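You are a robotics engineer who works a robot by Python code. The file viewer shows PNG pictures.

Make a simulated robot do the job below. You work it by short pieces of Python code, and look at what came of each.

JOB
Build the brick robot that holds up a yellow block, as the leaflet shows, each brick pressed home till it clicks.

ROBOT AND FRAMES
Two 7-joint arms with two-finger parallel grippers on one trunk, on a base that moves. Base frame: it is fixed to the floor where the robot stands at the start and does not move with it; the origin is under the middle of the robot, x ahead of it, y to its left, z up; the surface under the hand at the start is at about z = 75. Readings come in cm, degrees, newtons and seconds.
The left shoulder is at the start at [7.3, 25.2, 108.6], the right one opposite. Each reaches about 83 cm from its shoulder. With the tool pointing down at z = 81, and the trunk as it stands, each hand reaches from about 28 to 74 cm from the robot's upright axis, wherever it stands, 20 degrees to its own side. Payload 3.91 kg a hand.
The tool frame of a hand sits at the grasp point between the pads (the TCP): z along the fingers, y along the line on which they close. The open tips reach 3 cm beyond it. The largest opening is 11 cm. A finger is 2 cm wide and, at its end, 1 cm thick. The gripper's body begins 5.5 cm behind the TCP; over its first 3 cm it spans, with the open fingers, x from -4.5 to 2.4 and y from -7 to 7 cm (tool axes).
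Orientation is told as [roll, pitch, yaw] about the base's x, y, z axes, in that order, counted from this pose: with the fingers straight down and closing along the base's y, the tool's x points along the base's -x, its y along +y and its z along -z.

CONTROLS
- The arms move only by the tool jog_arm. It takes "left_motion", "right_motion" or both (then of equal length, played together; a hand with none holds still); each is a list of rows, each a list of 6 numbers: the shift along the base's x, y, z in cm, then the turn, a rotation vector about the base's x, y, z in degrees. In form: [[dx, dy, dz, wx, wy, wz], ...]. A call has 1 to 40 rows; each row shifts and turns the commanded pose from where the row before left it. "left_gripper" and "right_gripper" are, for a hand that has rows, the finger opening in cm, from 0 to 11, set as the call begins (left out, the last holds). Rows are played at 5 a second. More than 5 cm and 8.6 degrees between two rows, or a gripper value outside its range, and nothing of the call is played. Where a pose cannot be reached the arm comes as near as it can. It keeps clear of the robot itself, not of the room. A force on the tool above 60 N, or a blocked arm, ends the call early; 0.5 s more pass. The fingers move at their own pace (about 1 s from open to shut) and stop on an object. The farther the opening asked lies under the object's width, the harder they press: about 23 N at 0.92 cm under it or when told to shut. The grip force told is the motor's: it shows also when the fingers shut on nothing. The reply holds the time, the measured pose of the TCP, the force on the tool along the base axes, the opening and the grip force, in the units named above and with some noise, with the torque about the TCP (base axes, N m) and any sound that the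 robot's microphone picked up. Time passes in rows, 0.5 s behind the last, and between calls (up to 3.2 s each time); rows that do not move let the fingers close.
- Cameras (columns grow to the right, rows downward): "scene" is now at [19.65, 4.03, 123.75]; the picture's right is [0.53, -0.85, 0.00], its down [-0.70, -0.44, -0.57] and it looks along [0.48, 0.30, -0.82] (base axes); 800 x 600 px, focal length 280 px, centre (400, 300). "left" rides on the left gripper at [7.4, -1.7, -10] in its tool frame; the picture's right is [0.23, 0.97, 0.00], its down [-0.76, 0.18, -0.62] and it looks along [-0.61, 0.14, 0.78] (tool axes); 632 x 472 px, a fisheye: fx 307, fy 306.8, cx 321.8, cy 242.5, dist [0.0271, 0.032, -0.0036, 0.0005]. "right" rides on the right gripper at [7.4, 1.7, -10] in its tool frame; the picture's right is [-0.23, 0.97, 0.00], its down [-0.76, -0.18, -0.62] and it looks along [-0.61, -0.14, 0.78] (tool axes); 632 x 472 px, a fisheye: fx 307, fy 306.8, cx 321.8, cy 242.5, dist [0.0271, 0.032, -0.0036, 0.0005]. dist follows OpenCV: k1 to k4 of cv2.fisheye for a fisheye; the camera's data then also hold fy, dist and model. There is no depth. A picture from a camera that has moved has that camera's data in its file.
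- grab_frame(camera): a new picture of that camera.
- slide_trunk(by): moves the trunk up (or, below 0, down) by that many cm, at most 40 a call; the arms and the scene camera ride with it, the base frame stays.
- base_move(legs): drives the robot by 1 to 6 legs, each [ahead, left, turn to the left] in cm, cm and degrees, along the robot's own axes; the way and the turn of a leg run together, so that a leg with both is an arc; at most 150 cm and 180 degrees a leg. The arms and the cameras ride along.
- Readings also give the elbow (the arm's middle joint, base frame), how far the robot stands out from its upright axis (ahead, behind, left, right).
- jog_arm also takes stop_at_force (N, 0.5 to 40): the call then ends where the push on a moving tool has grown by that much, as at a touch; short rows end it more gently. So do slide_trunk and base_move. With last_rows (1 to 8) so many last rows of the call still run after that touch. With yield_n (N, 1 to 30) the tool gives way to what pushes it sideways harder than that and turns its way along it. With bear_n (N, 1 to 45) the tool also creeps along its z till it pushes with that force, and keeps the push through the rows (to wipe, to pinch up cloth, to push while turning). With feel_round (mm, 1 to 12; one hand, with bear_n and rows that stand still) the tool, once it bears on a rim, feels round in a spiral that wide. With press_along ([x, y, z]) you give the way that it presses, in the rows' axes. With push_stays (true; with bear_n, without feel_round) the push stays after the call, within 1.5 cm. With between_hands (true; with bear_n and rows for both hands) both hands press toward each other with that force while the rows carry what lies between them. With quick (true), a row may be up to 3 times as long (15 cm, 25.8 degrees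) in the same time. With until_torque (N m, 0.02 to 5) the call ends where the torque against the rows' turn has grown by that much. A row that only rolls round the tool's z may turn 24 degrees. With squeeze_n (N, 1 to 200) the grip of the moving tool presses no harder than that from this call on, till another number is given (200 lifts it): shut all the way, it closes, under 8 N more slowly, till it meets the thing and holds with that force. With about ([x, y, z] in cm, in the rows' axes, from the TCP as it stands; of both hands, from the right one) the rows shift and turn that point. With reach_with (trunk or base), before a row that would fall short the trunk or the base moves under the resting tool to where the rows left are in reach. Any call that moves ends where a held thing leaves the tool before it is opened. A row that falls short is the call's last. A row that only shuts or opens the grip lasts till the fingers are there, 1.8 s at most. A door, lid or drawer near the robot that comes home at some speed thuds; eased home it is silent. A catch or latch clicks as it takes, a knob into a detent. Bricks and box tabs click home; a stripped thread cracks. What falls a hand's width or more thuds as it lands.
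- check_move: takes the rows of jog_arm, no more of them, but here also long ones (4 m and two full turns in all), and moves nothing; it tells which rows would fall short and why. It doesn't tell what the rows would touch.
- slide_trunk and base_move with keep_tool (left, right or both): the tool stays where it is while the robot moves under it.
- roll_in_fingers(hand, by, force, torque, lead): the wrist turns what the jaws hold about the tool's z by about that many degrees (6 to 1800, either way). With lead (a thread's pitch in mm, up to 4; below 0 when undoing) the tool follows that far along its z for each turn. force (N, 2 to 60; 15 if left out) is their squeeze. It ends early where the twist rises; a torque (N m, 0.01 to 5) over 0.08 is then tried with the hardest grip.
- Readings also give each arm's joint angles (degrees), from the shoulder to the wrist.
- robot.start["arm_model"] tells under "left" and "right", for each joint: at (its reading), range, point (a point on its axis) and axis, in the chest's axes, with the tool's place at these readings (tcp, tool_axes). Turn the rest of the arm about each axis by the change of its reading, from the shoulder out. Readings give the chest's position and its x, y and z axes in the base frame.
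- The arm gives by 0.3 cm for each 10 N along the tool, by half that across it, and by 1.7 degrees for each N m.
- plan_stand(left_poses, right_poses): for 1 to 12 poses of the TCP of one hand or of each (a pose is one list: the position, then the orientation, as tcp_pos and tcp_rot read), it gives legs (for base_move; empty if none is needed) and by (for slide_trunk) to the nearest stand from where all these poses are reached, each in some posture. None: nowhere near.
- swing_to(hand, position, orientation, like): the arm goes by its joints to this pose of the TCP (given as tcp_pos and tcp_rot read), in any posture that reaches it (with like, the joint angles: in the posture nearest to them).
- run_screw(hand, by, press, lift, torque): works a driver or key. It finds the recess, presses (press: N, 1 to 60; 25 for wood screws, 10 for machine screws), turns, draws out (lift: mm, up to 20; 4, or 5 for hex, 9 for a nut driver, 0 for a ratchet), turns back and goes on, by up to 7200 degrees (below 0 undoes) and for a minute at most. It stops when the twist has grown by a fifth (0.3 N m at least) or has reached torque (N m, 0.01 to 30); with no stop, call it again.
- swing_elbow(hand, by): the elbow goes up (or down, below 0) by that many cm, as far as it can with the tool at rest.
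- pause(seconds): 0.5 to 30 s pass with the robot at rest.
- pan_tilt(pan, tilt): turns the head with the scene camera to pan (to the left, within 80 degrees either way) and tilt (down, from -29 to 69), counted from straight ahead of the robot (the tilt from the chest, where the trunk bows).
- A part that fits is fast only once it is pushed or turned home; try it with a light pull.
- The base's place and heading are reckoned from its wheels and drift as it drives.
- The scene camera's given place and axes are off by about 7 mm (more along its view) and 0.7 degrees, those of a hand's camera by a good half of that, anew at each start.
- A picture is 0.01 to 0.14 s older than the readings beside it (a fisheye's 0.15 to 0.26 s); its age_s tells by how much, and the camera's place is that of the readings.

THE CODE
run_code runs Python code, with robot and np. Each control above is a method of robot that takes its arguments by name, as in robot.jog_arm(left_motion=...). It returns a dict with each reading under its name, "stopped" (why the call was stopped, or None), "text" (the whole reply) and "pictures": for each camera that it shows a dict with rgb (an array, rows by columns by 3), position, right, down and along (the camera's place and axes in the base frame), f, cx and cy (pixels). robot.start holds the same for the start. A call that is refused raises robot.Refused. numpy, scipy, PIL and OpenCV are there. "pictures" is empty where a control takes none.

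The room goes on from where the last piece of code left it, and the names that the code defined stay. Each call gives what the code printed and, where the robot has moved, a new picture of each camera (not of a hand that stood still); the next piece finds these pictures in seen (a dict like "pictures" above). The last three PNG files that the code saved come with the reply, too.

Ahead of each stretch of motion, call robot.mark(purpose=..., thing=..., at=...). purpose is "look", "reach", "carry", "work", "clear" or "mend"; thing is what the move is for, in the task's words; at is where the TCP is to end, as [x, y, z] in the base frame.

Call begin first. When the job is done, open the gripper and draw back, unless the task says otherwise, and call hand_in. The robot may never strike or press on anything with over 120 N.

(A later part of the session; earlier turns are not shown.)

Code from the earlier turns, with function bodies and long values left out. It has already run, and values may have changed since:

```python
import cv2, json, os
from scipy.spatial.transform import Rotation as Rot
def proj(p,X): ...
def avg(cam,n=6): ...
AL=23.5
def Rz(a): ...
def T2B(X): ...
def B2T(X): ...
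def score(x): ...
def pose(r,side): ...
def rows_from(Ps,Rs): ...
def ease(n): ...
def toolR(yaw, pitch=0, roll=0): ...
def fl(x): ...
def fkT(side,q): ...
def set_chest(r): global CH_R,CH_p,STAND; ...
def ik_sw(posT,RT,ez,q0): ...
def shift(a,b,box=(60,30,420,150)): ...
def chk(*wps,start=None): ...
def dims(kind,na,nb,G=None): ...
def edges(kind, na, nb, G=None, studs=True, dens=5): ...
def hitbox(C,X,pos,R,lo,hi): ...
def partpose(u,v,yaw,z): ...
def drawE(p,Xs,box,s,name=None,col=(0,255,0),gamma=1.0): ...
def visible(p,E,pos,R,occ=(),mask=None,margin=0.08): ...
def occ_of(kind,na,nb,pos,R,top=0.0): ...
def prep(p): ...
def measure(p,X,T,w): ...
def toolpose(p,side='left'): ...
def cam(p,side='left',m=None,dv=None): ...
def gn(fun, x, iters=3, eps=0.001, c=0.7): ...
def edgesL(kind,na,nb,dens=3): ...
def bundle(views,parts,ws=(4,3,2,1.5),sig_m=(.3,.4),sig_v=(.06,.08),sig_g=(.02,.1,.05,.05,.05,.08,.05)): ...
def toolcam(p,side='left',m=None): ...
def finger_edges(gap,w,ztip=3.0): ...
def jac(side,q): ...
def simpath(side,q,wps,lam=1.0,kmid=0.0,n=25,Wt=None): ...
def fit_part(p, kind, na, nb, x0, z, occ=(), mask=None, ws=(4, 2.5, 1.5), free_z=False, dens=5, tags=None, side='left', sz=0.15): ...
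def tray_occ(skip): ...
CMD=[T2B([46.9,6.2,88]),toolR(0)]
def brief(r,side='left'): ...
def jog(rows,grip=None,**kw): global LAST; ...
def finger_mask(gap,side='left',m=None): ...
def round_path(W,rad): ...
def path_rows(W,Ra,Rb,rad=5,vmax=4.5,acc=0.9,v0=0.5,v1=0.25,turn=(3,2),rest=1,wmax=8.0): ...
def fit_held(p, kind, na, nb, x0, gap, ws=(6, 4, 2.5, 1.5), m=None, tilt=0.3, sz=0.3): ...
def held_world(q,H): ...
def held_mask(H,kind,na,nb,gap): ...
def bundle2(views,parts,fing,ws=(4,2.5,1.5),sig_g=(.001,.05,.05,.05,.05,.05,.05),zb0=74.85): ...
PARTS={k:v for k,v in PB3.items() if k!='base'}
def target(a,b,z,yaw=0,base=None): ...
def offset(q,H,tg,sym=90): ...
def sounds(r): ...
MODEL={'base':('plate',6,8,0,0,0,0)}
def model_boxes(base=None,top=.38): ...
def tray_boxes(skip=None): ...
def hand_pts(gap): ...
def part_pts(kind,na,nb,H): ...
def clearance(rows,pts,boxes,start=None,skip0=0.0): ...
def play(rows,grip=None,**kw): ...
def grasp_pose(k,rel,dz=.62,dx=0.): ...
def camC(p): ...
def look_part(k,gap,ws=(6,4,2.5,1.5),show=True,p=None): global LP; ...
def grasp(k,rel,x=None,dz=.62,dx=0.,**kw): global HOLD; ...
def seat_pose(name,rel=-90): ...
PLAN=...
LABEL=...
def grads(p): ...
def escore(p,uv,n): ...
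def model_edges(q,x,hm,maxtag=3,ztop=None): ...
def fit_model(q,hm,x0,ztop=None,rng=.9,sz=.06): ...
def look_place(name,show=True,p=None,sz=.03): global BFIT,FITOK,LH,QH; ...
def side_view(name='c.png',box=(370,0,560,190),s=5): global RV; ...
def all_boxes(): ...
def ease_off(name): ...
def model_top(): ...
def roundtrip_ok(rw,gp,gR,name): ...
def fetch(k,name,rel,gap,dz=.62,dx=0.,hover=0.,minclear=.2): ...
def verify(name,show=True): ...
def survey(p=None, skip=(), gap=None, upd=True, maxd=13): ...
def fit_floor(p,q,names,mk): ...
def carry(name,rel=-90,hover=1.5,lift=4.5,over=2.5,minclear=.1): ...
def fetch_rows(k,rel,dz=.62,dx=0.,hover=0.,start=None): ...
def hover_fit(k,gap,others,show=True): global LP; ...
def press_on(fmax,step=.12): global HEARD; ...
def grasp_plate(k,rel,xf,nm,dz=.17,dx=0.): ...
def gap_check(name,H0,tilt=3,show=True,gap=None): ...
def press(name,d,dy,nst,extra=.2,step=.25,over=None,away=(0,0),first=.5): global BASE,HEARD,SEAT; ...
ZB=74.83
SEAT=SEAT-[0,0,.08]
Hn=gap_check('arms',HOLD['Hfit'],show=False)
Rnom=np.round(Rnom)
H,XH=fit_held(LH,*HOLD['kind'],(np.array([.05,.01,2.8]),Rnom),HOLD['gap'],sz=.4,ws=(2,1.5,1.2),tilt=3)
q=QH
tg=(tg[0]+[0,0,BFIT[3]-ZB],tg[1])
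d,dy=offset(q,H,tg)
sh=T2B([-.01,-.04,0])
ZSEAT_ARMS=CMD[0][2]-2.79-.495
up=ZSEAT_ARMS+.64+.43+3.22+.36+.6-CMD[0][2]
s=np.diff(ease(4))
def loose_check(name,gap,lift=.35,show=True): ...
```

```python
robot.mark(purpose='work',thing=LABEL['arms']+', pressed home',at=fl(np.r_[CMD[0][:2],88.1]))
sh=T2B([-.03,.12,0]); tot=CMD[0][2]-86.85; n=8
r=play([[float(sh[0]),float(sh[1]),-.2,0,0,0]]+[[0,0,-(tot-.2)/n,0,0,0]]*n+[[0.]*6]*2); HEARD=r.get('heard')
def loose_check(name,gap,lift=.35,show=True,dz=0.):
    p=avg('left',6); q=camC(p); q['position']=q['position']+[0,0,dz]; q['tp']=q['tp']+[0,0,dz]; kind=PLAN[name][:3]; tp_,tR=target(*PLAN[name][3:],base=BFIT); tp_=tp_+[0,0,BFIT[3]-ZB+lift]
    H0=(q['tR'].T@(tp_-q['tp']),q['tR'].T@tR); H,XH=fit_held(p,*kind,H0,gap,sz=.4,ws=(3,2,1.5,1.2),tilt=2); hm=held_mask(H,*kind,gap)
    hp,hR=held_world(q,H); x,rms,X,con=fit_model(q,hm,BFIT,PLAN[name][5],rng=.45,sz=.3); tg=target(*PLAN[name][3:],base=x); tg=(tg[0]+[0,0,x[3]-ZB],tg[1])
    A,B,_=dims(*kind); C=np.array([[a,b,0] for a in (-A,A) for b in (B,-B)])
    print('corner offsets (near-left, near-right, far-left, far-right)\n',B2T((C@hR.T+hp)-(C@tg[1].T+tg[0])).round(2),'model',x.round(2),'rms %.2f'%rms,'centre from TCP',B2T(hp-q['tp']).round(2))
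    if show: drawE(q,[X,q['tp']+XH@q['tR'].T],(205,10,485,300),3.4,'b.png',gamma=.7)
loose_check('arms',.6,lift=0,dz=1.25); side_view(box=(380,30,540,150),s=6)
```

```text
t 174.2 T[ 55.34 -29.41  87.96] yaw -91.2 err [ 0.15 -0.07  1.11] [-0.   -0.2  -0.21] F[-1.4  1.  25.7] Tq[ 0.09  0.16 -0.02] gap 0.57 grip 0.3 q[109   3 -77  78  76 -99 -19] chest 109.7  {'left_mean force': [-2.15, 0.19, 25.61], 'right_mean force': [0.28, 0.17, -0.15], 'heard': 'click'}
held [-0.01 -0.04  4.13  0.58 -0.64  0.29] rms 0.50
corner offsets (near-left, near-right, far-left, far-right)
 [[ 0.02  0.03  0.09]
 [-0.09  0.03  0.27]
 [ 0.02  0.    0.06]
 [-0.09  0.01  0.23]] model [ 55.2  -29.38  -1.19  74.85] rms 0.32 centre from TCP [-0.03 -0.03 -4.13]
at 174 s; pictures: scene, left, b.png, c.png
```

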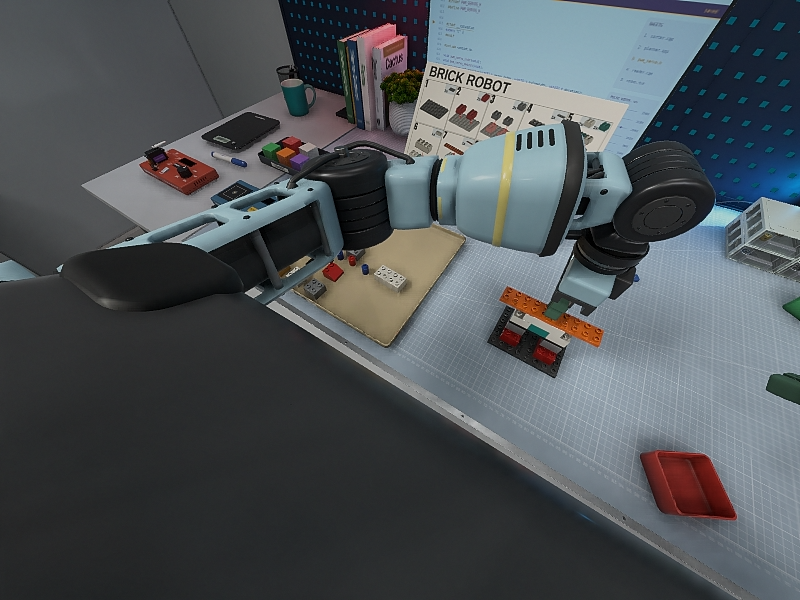

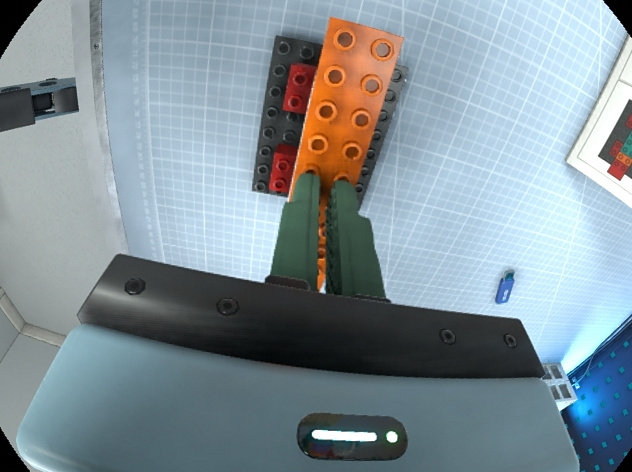

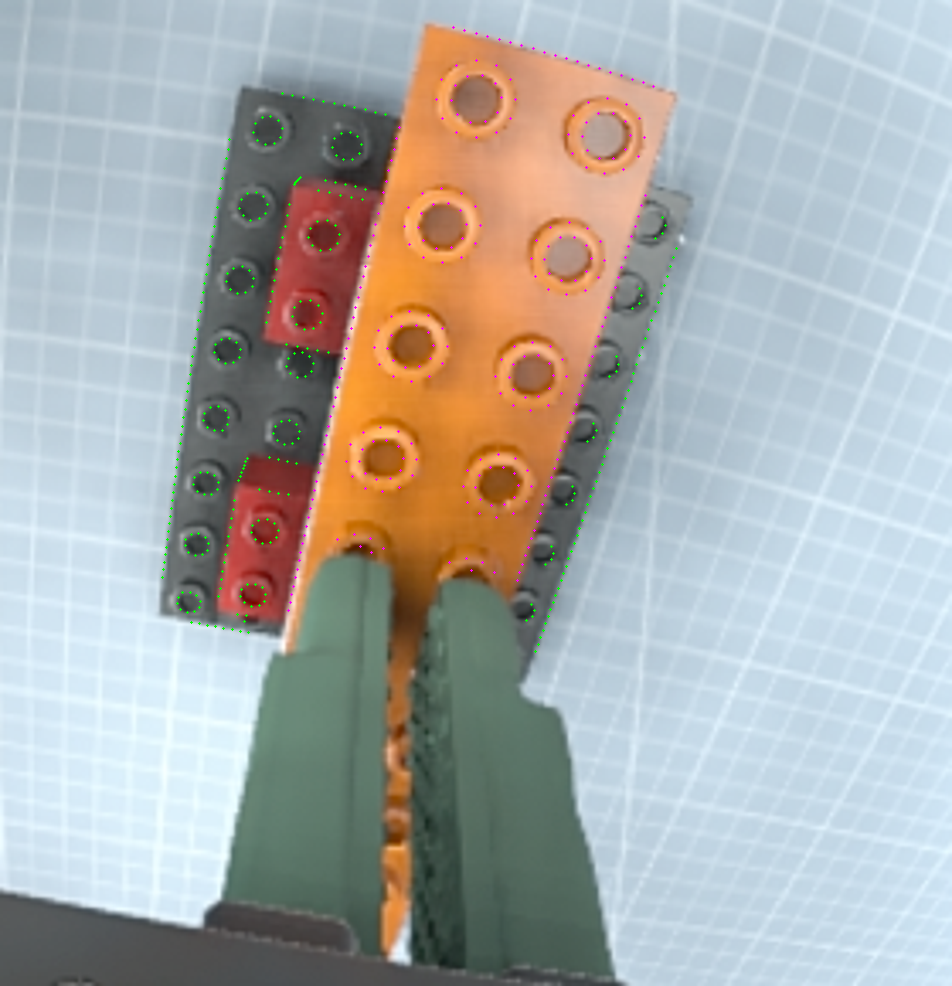

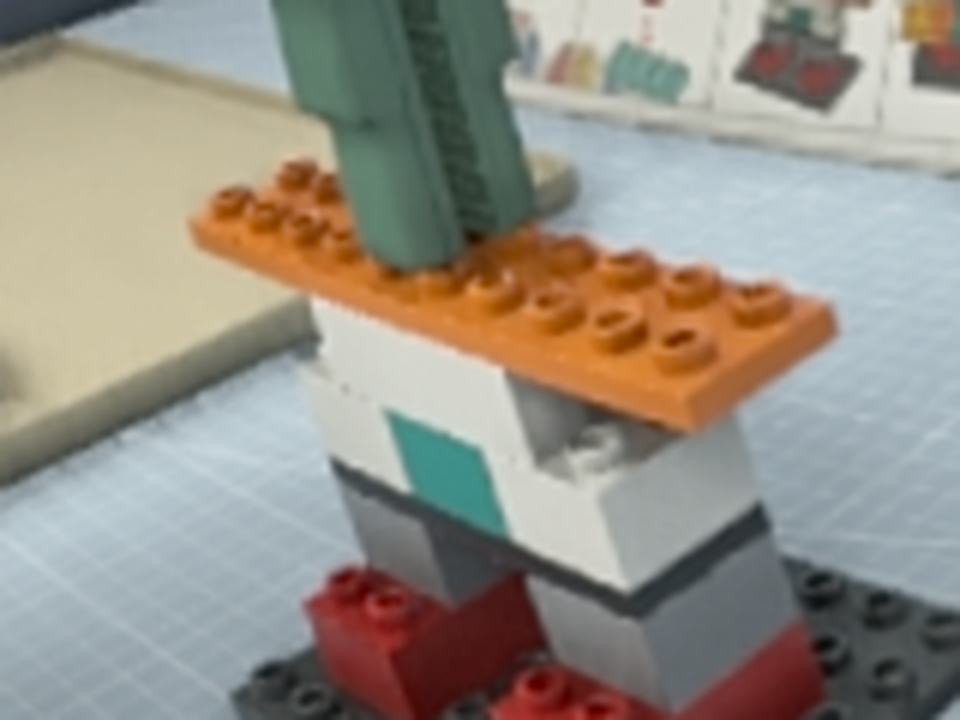

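```python
robot.mark(purpose='clear',thing=LABEL['arms'],at=fl(CMD[0]+[0,0,6]))
play([[0,0,.4,0,0,0],[0,0,.6,0,0,0],[0,0,.7,0,0,0]]); MODEL['arms']=PLAN['arms']; BASE=np.array([55.22,-29.39,-1.25,ZB])
def fetch(k,name,rel,gap,dz=.62,dx=0.,hover=0.,minclear=.2,wait=2):
    rw,gp,gR=fetch_rows(k,rel,dz,dx,hover); rw=[[0.]*6]*wait+rw
    cl=clearance(rw,hand_pts(gap),all_boxes(),skip0=.5); t=roundtrip_ok(rw,gp,gR,name); print(len(rw),'clear',cl,t); assert cl[0][1]>minclear and t.startswith('every row is in reach')
    robot.mark(purpose='reach',thing=LABEL[name],at=fl(gp)); play(rw,gap)
print(PARTS['g1'],PARTS['w2']); PARTS['g1'][3]-=.05
fetch('g1','handL',0,4.05,dz=.7,wait=0); x,rms=look_part('g1',4.05); side_view(box=(380,0,560,160),s=6); R_ARMS=RV
```

```text
t 175.2 T[ 55.33 -29.27  88.49] yaw -91.2 err [ 0.13  0.07 -0.06] [ 0.1  -0.1  -0.21] F[0.5 0.4 0.8] Tq[ 0.04  0.01 -0.01] gap 0.60 grip 0.0 q[ 110    3  -77   79   76 -100  -18] chest 109.6  
['brick', 2, 2, np.float64(42.0523163487859), np.float64(12.26188432687367), np.float64(-4.161903486402712)] ['brick', 2, 2, np.float64(42.27730298746426), np.float64(17.57841404787443), np.float64(-3.9144099742808667)]
19 clear [('g1', 0.45), ('w2', 0.72), ('rimN', 1.29), ('arms', 1.52)] every row is in reach
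t 179.5 T[42.22 12.28 78.8 ] yaw -4.3 err [ 0.22  0.02 -0.06] [-0.21 -0.08 -0.14] F[0.  0.8 0. ] Tq[-0.    0.02  0.01] gap 4.10 grip 0.0 q[ 88  78 -74 123  75 -80  41] chest 109.5  
g1 seen [42.02 12.32 -4.19] map [42.   12.26 -4.16] rms 0.48 free z [42.   12.32 -4.23 75.19]
at 179 s; pictures: scene, left, a.png, c.png
```

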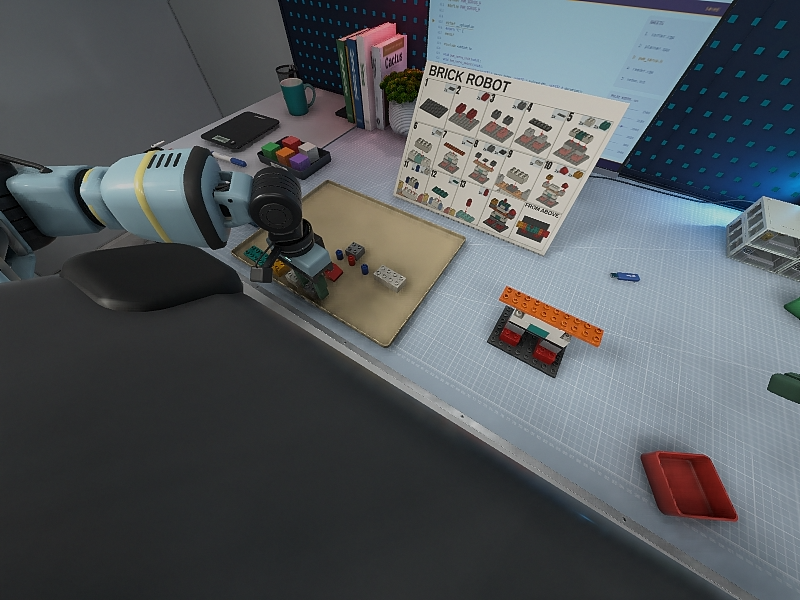

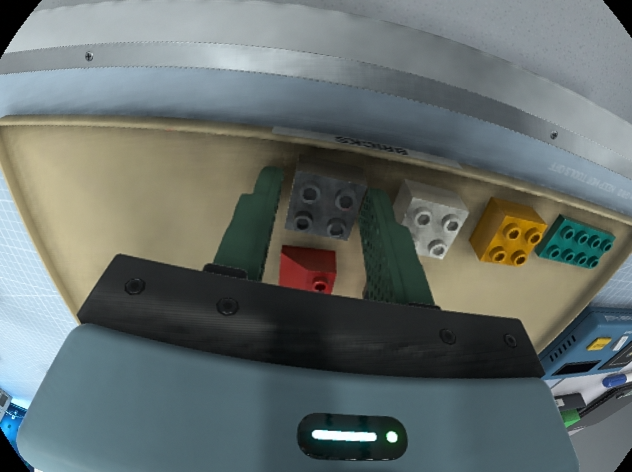

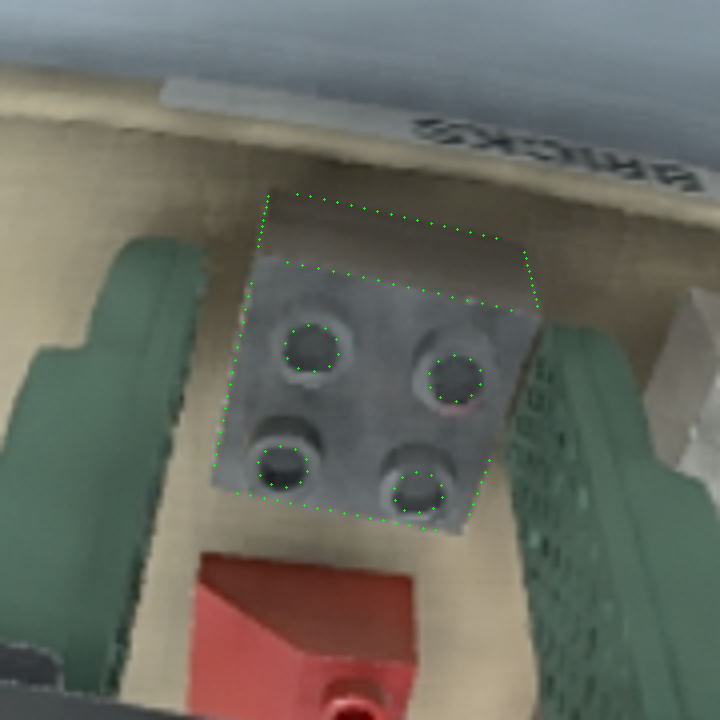

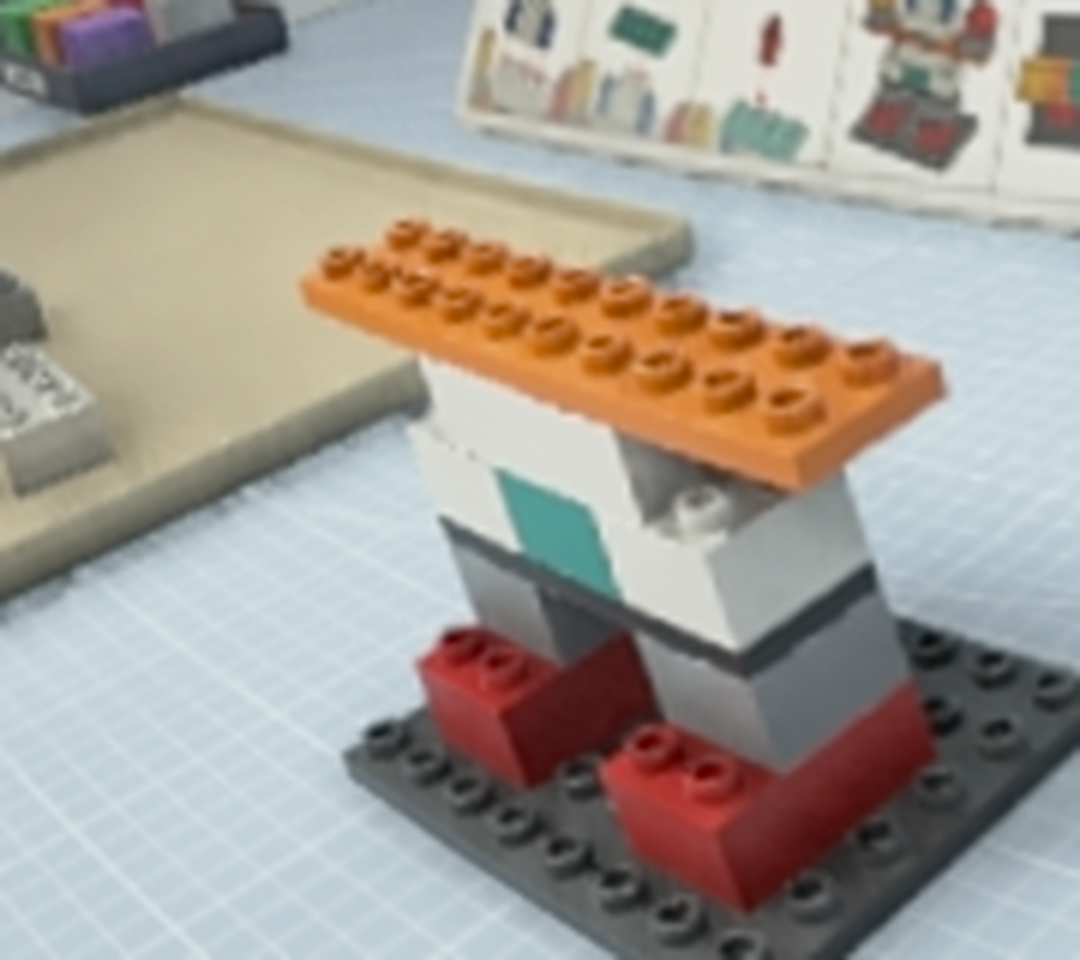

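```python
def carry(name,rel=-90,hover=.85,lift=4.5,over=3.0,minclear=.1,rest=4):
    sp,sR=seat_pose(name,rel); hv=sp+[0,0,hover]; z1=CMD[0][2]+lift; top_=hv+[0,0,over]
    need=model_top()+HOLD['H'][0][2]+1.6      # pass over all that stands already
    top_[2]=max(top_[2],need+.8); W=[CMD[0],np.r_[CMD[0][:2],max(z1,z1+.55*(top_[2]-z1))],top_,hv]
    rw=path_rows(W,CMD[1],sR,rad=[(W[1][2]-CMD[0][2]-2.2,8),(4.5,min(top_[2]-hv[2]-.7,2.6))],turn=(3.5,3.5),v1=.15,rest=rest)
    P=np.vstack([hand_pts(HOLD['gap']),part_pts(*HOLD['kind'],HOLD['H'])])
    cl=clearance(rw,P,all_boxes(),skip0=.3); print(len(rw),'clear',cl); assert cl[0][1]>minclear
    robot.mark(purpose='carry',thing=LABEL[name],at=fl(sp)); play(rw)
grasp('g1',0,dz=.7); survey(); carry('handL'); d,dy=look_place('handL',sz=.08); side_view(box=(380,0,560,160),s=5); R_REF=RV
```

```text
t 180.0 T[42.22 12.27 78.79] yaw -4.3 err [ 0.21  0.01 -0.07] [-0.21 -0.08 -0.14] F[-0.2  0.4  0.2] Tq[-0.02  0.01 -0.01] gap 3.09 grip 23.4 q[ 88  78 -74 123  75 -80  41] chest 109.5  {'left_mean force': [-0.48, 0.14, 0.05], 'right_mean force': [-0.29, -0.3, 0.3]}
survey yel [ 0.14  0.14 -0.2 ] 0.33
23 clear [('arms', 0.5), ('rimN', 0.82), ('w2', 1.2), ('chest', 2.01)]
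t 184.7 T[ 55.52 -23.01  88.92] yaw -91.3 err [ 0.16 -0.02 -0.06] [ 0.1  -0.1  -0.05] F[ 0.6 -0.1  0.7] Tq[ 0.01 -0.01  0.01] gap 3.09 grip 22.8 q[113  14 -81  88  82 -97 -19] chest 109.5  {'left_mean force': [-0.25, 0.11, -0.12], 'right_mean force': [0.0, -0.05, 0.06]}
held [ 0.04  0.01  3.59  0.    0.18 -0.05] rms 0.43
model [ 55.2  -29.3   -1.26  74.86] was [ 55.22 -29.39  -1.25  74.83] rms 0.30 n 353 contrast 2.5 -> shift [-0.03  0.05 -0.93] turn -0.05
at 185 s; pictures: scene, left, a.png, c.png
```

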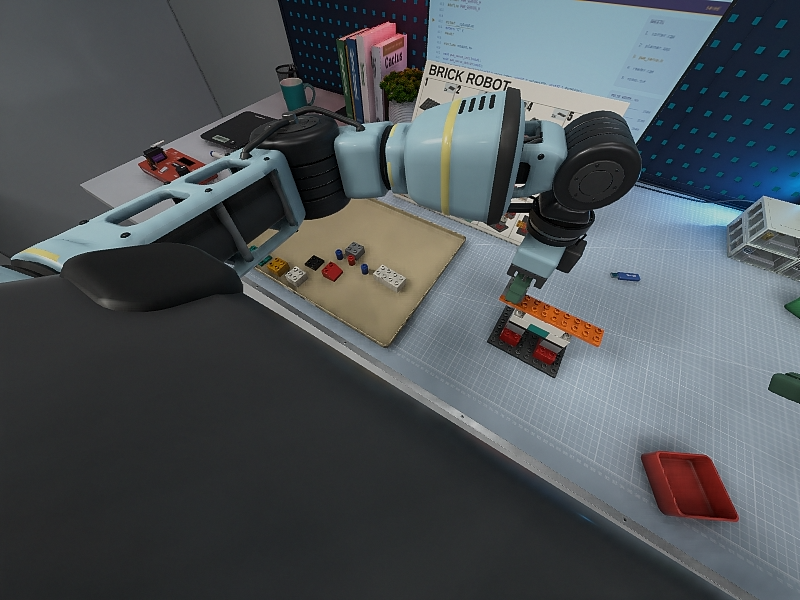

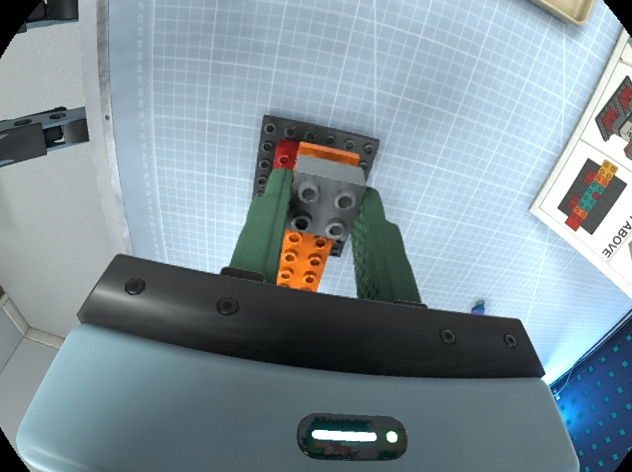

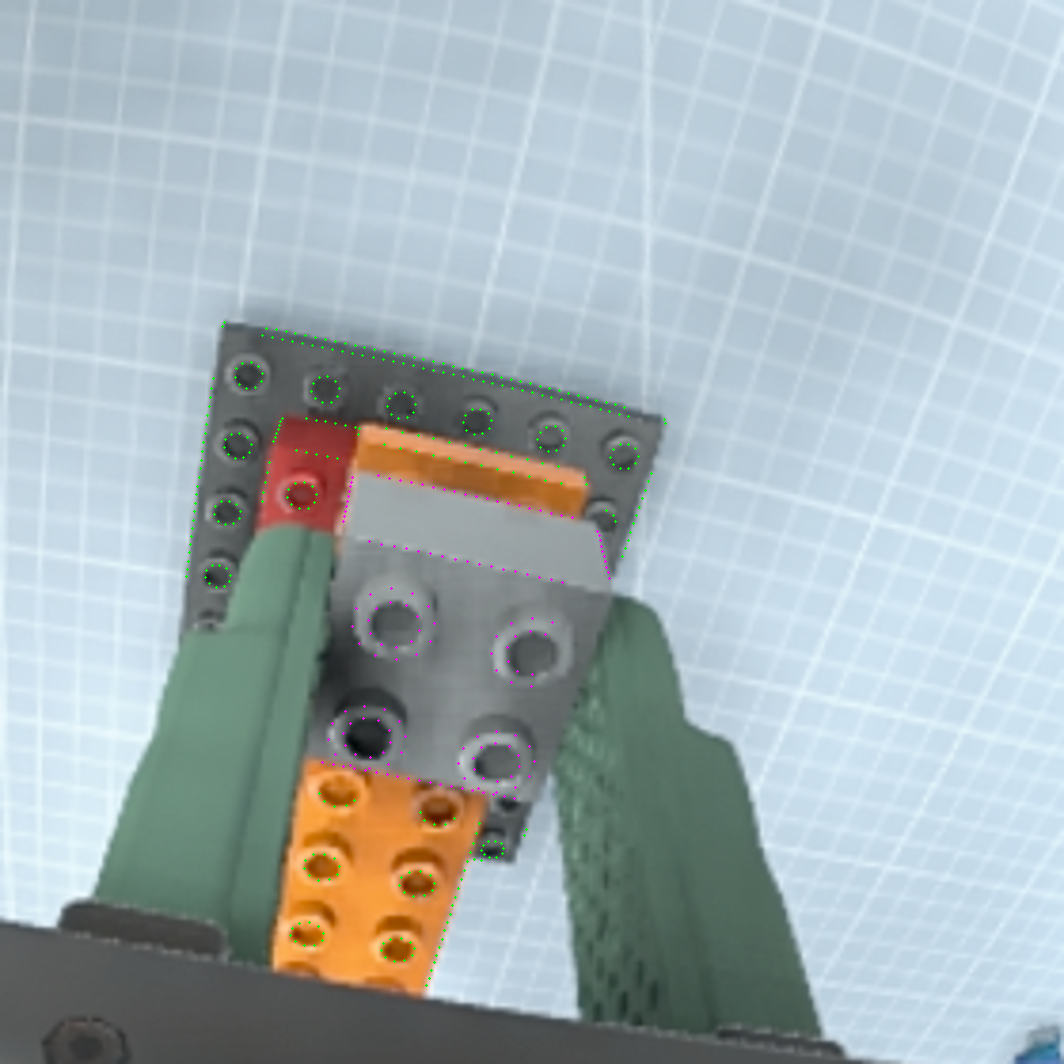

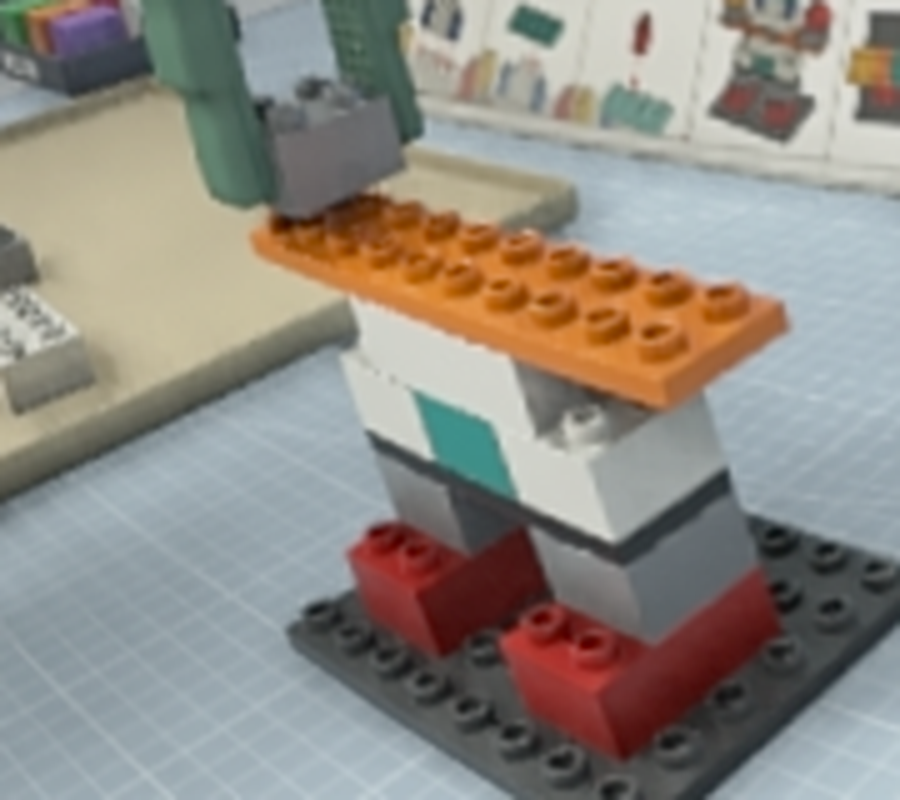

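```python
def pshift(a,b,box):
    f=lambda p:cv2.cvtColor(p['rgb'],cv2.COLOR_RGB2GRAY).astype(np.float32); A,B=f(a),f(b)
    M=np.array([[1,0,box[0]],[0,1,box[1]]],np.float32)
    try: cv2.findTransformECC(A[box[1]:box[3],box[0]:box[2]].copy(),B,M,cv2.MOTION_TRANSLATION,(3,100,1e-5),None,3)
    except cv2.error: return np.array([np.nan,np.nan])
    return M[:,2]-box[:2]
BOXES={'armR':(402,80,432,104),'armL':(490,100,512,119),'footR':(408,10,460,44),'footL':(462,27,494,52),'mat':(505,15,560,55)}
def watch(keys):
    p=avg('right',4); s={k:pshift(R_REF,p,BOXES[k]) for k in keys+['mat']}; print('   watch',{k:(s[k]-s['mat']).round(2).tolist() for k in keys},'mat',s['mat'].round(2)); return {k:s[k]-s['mat'] for k in keys}
def land(name,d,dy,over):
    global SEAT,BASE,HEARD
    assert FITOK and np.hypot(*d[:2])<.5 and abs(dy)<2 and -1.3<d[2]<-.6
    SEAT=CMD[0]+d; Rs=Rz(dy)@CMD[1]; h=-d[2]; z1=max(.6,h-.2); Ps=[CMD[0],SEAT+[0,0,z1]]; n=int(np.ceil((z1+over)/.22))
    Ps+=[SEAT+[0,0,z1-(z1+over)*i/n] for i in range(1,n+1)]
    robot.mark(purpose='work',thing=LABEL[name]+', pressed home',at=fl(SEAT))
    r=play(rows_from(Ps,[CMD[1]]+[Rs]*(n+1))+[[0.]*6]*2); HEARD=r.get('heard'); BASE=np.r_[BFIT[:3],ZB]; return r
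land('handL',d,dy,-.02); watch(['armR','footR']); dv=verify('handL',show=False)
```

```text
t 186.2 T[ 55.4 -23.   88.4] yaw -91.3 err [ 0.08 -0.06  0.33] [ 0.1 -0.2  0. ] F[-0.5  1.3  5. ] Tq[ 0.02  0.01 -0.02] gap 3.09 grip 22.5 q[112  14 -81  88  81 -97 -19] chest 109.5  {'left_mean force': [-0.2, 0.66, 5.46], 'right_mean force': [0.09, 0.07, 0.16]}
   watch {'armR': [-0.32, -0.41], 'footR': [-0.44, -0.03]} mat [-0.03  0.21]
held [ 0.05  0.01  3.57 -0.01  0.1   0.15] rms 0.34
verify: slip px [0.1 0.1] left to go [ 0.01  0.01 -0.28] turn -0.39 model [ 55.18 -29.28  -1.62  74.58] rms 0.31 heard None
at 186 s; pictures: scene, left
```

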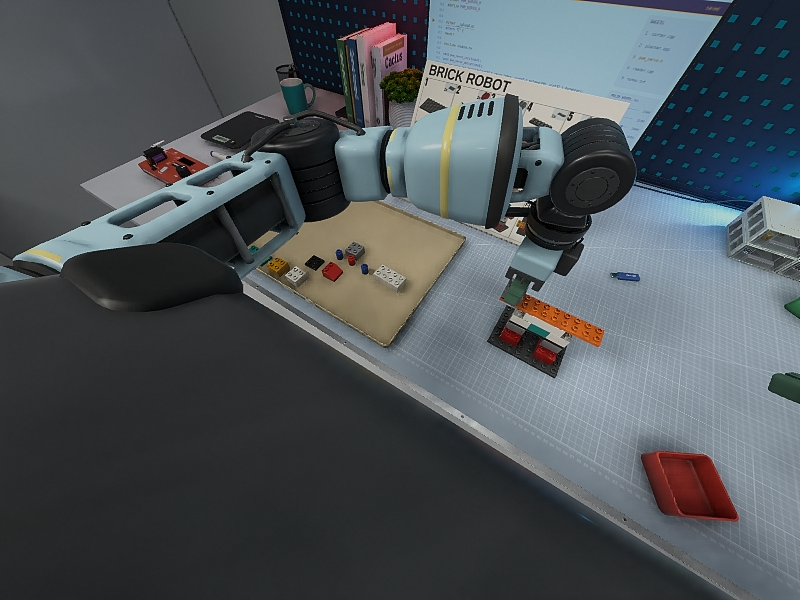

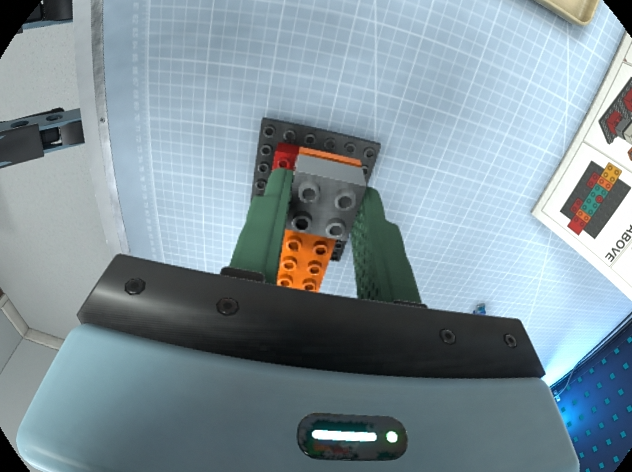

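```python
def press_watch(keys,steps,fmax=17.5,lim=1.6):
    global HEARD
    for s in steps:
        n=int(np.ceil(s/.2)); r=jog([[0,0,-s/n,0,0,0]]*n+[[0.]*6]*2); HEARD=r.get('heard'); w=watch(keys)
        if HEARD or r['stopped'] or r['left_mean force'][2]>fmax or max(np.nan_to_num(np.abs(v).max(),nan=9) for v in w.values())>lim: break
press_watch(['armR','footR'],[.33,.15,.12,.1]); dv=verify('handL',show=False); side_view(box=(380,0,560,160),s=5)
```

```text
t 187.1 T[ 55.42 -22.99  88.35] yaw -91.3 err [ 0.09 -0.06  0.61] [ 0.1 -0.2  0. ] F[-1.7  1.4  9.5] Tq[ 0.04  0.   -0.01] gap 3.09 grip 22.9 q[112  14 -81  88  81 -97 -19] chest 109.5  {'left_mean force': [-1.05, 1.12, 10.2], 'right_mean force': [0.42, 0.08, -0.12]}
   watch {'armR': [-0.39, -0.36], 'footR': [-0.44, -0.03]} mat [-0.21  0.29]
t 187.8 T[ 55.46 -22.84  88.  ] yaw -91.3 err [0.14 0.1  0.41] [ 0.1 -0.2  0. ] F[-0.9  1.  10.4] Tq[ 0.05  0.02 -0.01] gap 3.09 grip 22.8 q[112  14 -81  88  81 -96 -19] chest 109.5  {'left_mean force': [-1.61, 0.86, 9.02], 'right_mean force': [0.01, -0.29, -0.25]}
   watch {'armR': [-0.46, -0.41], 'footR': [-0.49, -0.09]} mat [-0.13  0.37]
t 188.5 T[ 55.46 -22.84  87.98] yaw -91.3 err [0.14 0.1  0.51] [-0.  -0.2  0. ] F[-1.7  2.5 10.9] Tq[0.09 0.07 0.03] gap 3.09 grip 23.0 q[112  14 -81  88  81 -96 -19] chest 109.5  {'left_mean force': [-1.45, 1.33, 11.19], 'right_mean force': [0.37, 0.11, 0.3], 'heard': 'click'}
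   watch {'armR': [-0.6, -0.57], 'footR': [-0.73, -0.25]} mat [-0.14  0.35]
held [ 0.03  0.01  3.58 -0.04  0.02  0.23] rms 0.34
verify: slip px [0.1 0.1] left to go [-0.01  0.01  0.02] turn -0.35 model [ 55.16 -29.28  -1.58  74.88] rms 0.36 heard click
at 189 s; pictures: scene, left, c.png
```

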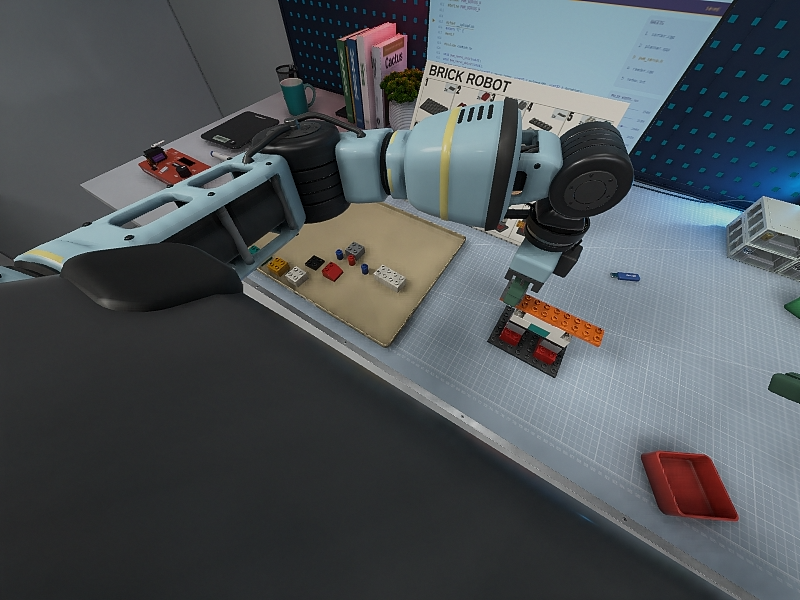

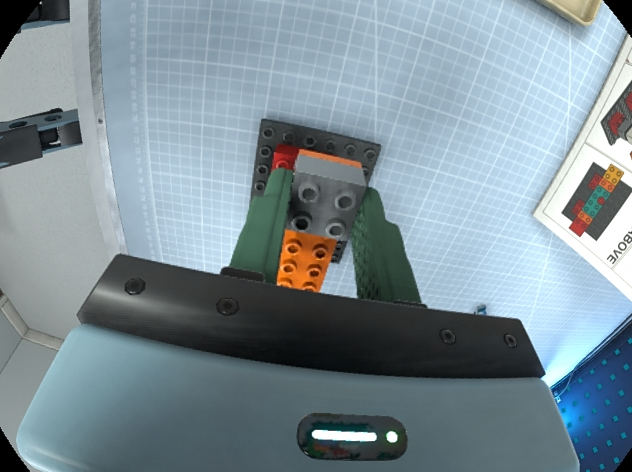

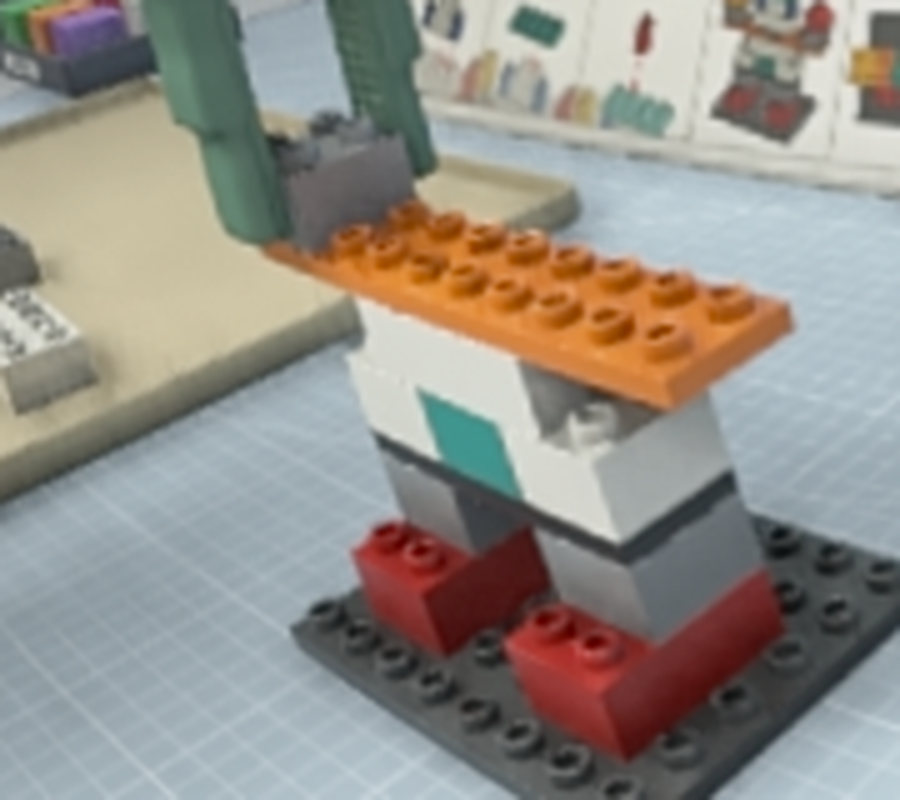

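```python
ease_off('handL'); print(PARTS['g4']); fetch('g4','handR',0,4.1,dz=.7); x,rms=look_part('g4',4.1,show=False)
assert np.hypot(*(x[:2]-PARTS['g4'][3:5]))<.35
grasp('g4',0,dz=.7); survey(); carry('handR'); d,dy=look_place('handR',sz=.08); side_view(box=(380,0,560,160),s=5); R_REF=RV
```

```text
t 189.1 T[ 55.48 -22.86  87.99] yaw -91.3 err [ 0.15  0.08 -0.09] [ 0.1 -0.2  0. ] F[-0.2  0.1 -0.4] Tq[ 0.05  0.01 -0.02] gap 3.09 grip 23.1 q[112  14 -81  88  81 -96 -19] chest 109.5  
['brick', 2, 2, np.float64(55.2063784418591), np.float64(11.530992196512056), np.float64(-0.803885807390105)]
21 clear [('handL', 0.46), ('g4', 0.47), ('rr', 1.04), ('arms', 1.08)] every row is in reach
t 193.9 T[55.45 11.64 78.93] yaw -0.9 err [0.24 0.1  0.07] [-0.1  0.1 -0.1] F[ 0.6  0.4 -0.5] Tq[ 0.    0.01 -0.03] gap 4.08 grip 0.0 q[ 98  58 -77  95  78 -85  34] chest 109.6  
g4 seen [54.9  11.65 -1.29] map [55.21 11.53 -0.8 ] rms 0.66 free z [55.06 11.68 -0.23 74.86]
t 194.5 T[55.45 11.64 78.93] yaw -0.9 err [0.24 0.1  0.07] [-0.1  0.1 -0.1] F[-0.6  0.2  0.4] Tq[-0.02 -0.02 -0.01] gap 3.06 grip 23.0 q[ 98  58 -77  95  78 -85  34] chest 109.6  {'left_mean force': [-0.49, 0.16, -0.15], 'right_mean force': [-0.38, 0.15, 0.11]}
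survey w4a [-0.1   0.23  0.06] 0.33 | blk2 [ 0.1  -0.05  0.86] 0.55 | slope [-0.11  0.19 -0.03] 0.26 | b1 [-0.1   0.21 -0.  ] 0.48 | b2 [-0.12  0.18 -0.  ] 0.36
24 clear [('rr', 0.45), ('arms', 0.5), ('b2', 0.63), ('handL', 0.94)]
t 199.4 T[ 55.24 -35.79  89.03] yaw -91.2 err [ 0.19 -0.09  0.05] [0.1  0.1  0.06] F[ 0.6  0.4 -0.8] Tq[-0.   -0.01 -0.01] gap 3.06 grip 23.4 q[115  -8 -83  66  82 -95 -19] chest 109.5  {'left_mean force': [0.16, -0.11, -0.16], 'right_mean force': [-0.19, 0.29, 0.06]}
held [ 0.17  0.03  3.75 -0.02  0.18  0.57] rms 0.33
model [ 55.23 -29.22  -1.48  74.81] was [ 55.2  -29.3   -1.26  74.83] rms 0.49 n 474 contrast 3.0 -> shift [-0.02 -0.1  -0.82] turn 0.17
at 199 s; pictures: scene, left, a.png, c.png
```

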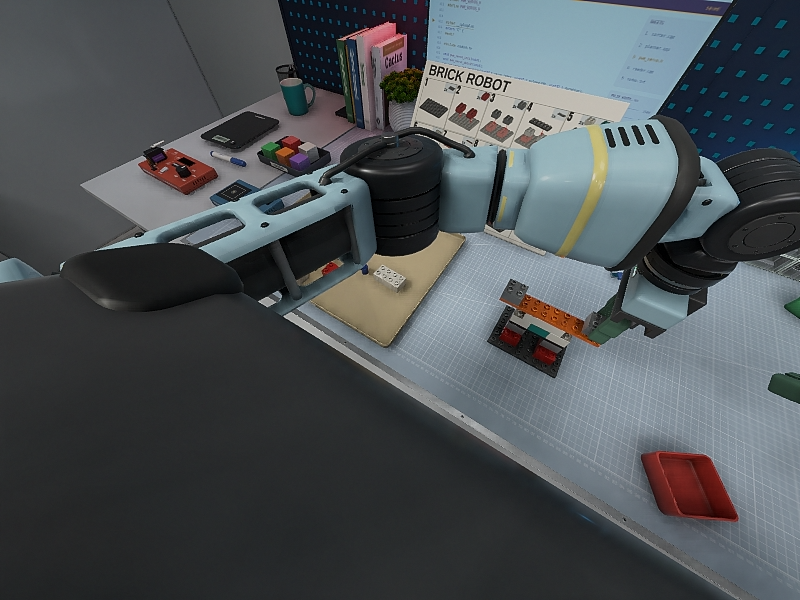

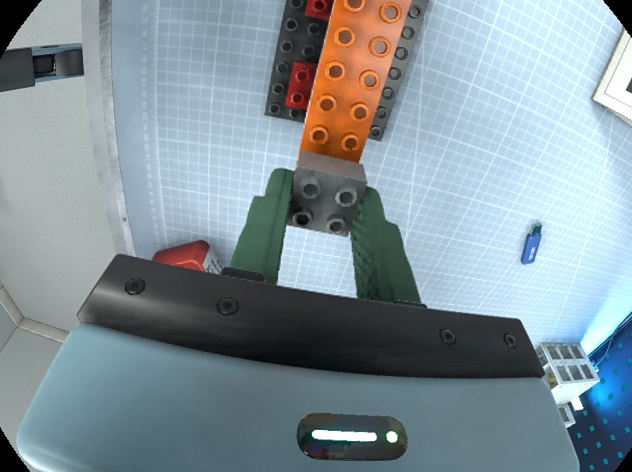

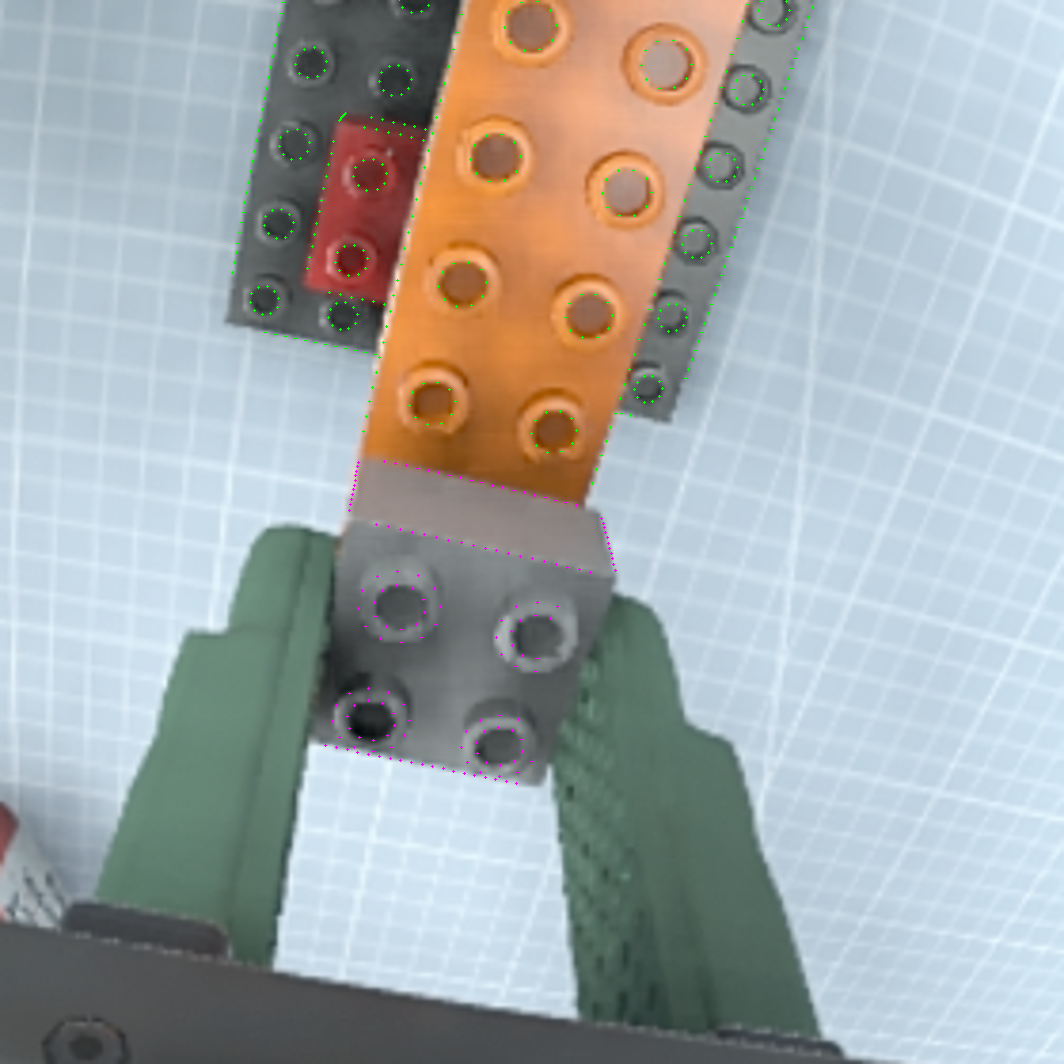

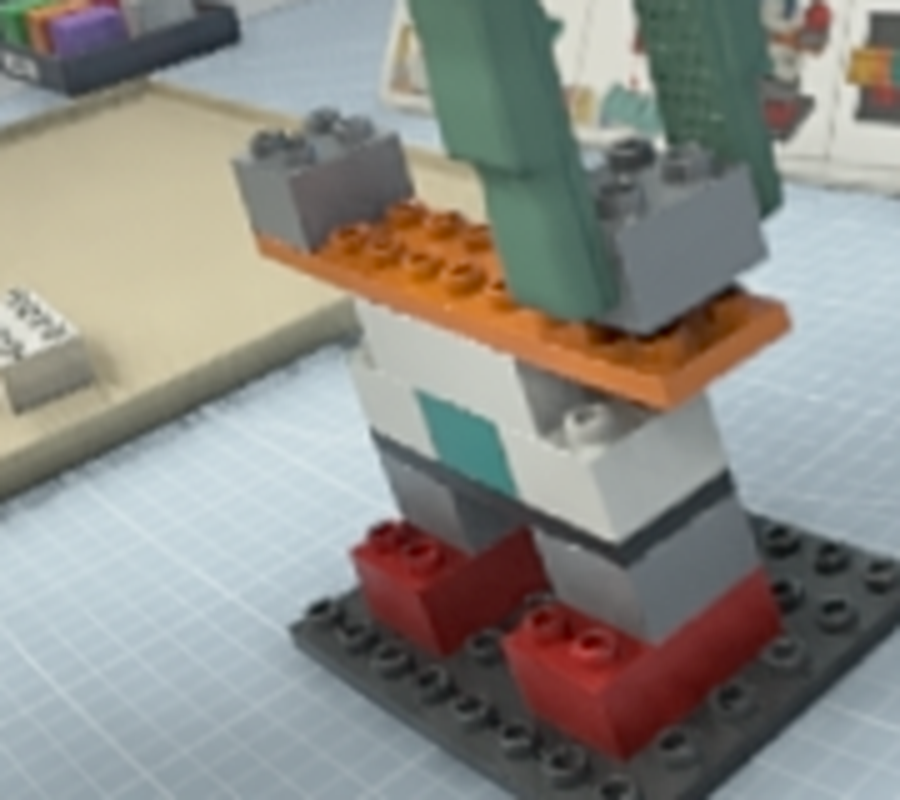

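```python
def refine6(q,hm,x,name,st=.4):
    tg=target(*PLAN[name][3:],base=x); piv=tg[0]+[0,0,x[3]-ZB]; y=np.zeros(6)
    def Wd(y,E):
        X=E[:,:3]@Rz(AL+x[2]).T+T2B([x[0],x[1],x[3]]); return (X-piv)@Rot.from_rotvec(y[3:],degrees=True).as_matrix().T+piv+y[:3]
    Em=model_edges(q,x,hm,ztop=PLAN[name][5])
    for w in (2.5,1.8,1.3):
        m,n,wt=measure(q,Wd(y,Em),Em[:,3:6]@Rz(AL+x[2]).T,w); wt*=Em[:,6]
        def fun(y): return wt*np.sum((proj(q,Wd(y,Em))-m)*n,1),y/np.array([1,1,.12,st,st,2])
        y,sd=gn(fun,y,2,eps=1e-4)
    r=fun(y)[0]; return (piv+y[:3],Rz(y[5])@tg[1]),y,np.sqrt(np.sum(np.minimum(r**2,1))/np.sum(wt**2)),Wd(y,Em)
def look_place(name,show=True,p=None,sz=.08,ws=(5,3,2,1.5)):
    global LH,QH,BFIT,FITOK
    LH=p or avg('left',6); q=QH=camC(LH); kind=HOLD['kind']
    H,XH=fit_held(LH,*kind,HOLD['H'],HOLD['gap'],sz=sz,ws=ws); HOLD['Hfit']=H; hm=held_mask(H,*kind,HOLD['gap'])
    x,rms,X,con=fit_model(q,hm,np.r_[BASE[:3],ZB],PLAN[name][5]); BFIT=x; tg,y,rms6,X=refine6(q,hm,x,name)
    d,dy=offset(q,H,tg,sym=90 if kind[0]!='round' else 0); FITOK=rms6<.48 and con>1.5
    print('model',x.round(2),'rms %.2f n %d contrast %.1f'%(rms,len(X),con),'| tilt-free',B2T(y[:3]).round(2),B2T(y[3:]).round(2),'rms %.2f'%rms6,'-> shift',B2T(d).round(2),'turn %.2f'%dy)
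    if show: drawE(q,[X,q['tp']+XH@q['tR'].T],(205,30,485,310),3.8,'a.png',gamma=.7)
    return d,dy
d,dy=look_place('handR',p=LH)
```

```text
held [ 0.17  0.03  3.75 -0.02  0.18  0.57] rms 0.33
model [ 55.23 -29.22  -1.48  74.81] rms 0.49 n 474 contrast 3.0 | tilt-free [ 0. -0. -0.] [-0.03 -0.05 -0.01] rms 0.46 -> shift [-0.02 -0.1  -0.82] turn 0.16
at 199 s; pictures: a.png
```

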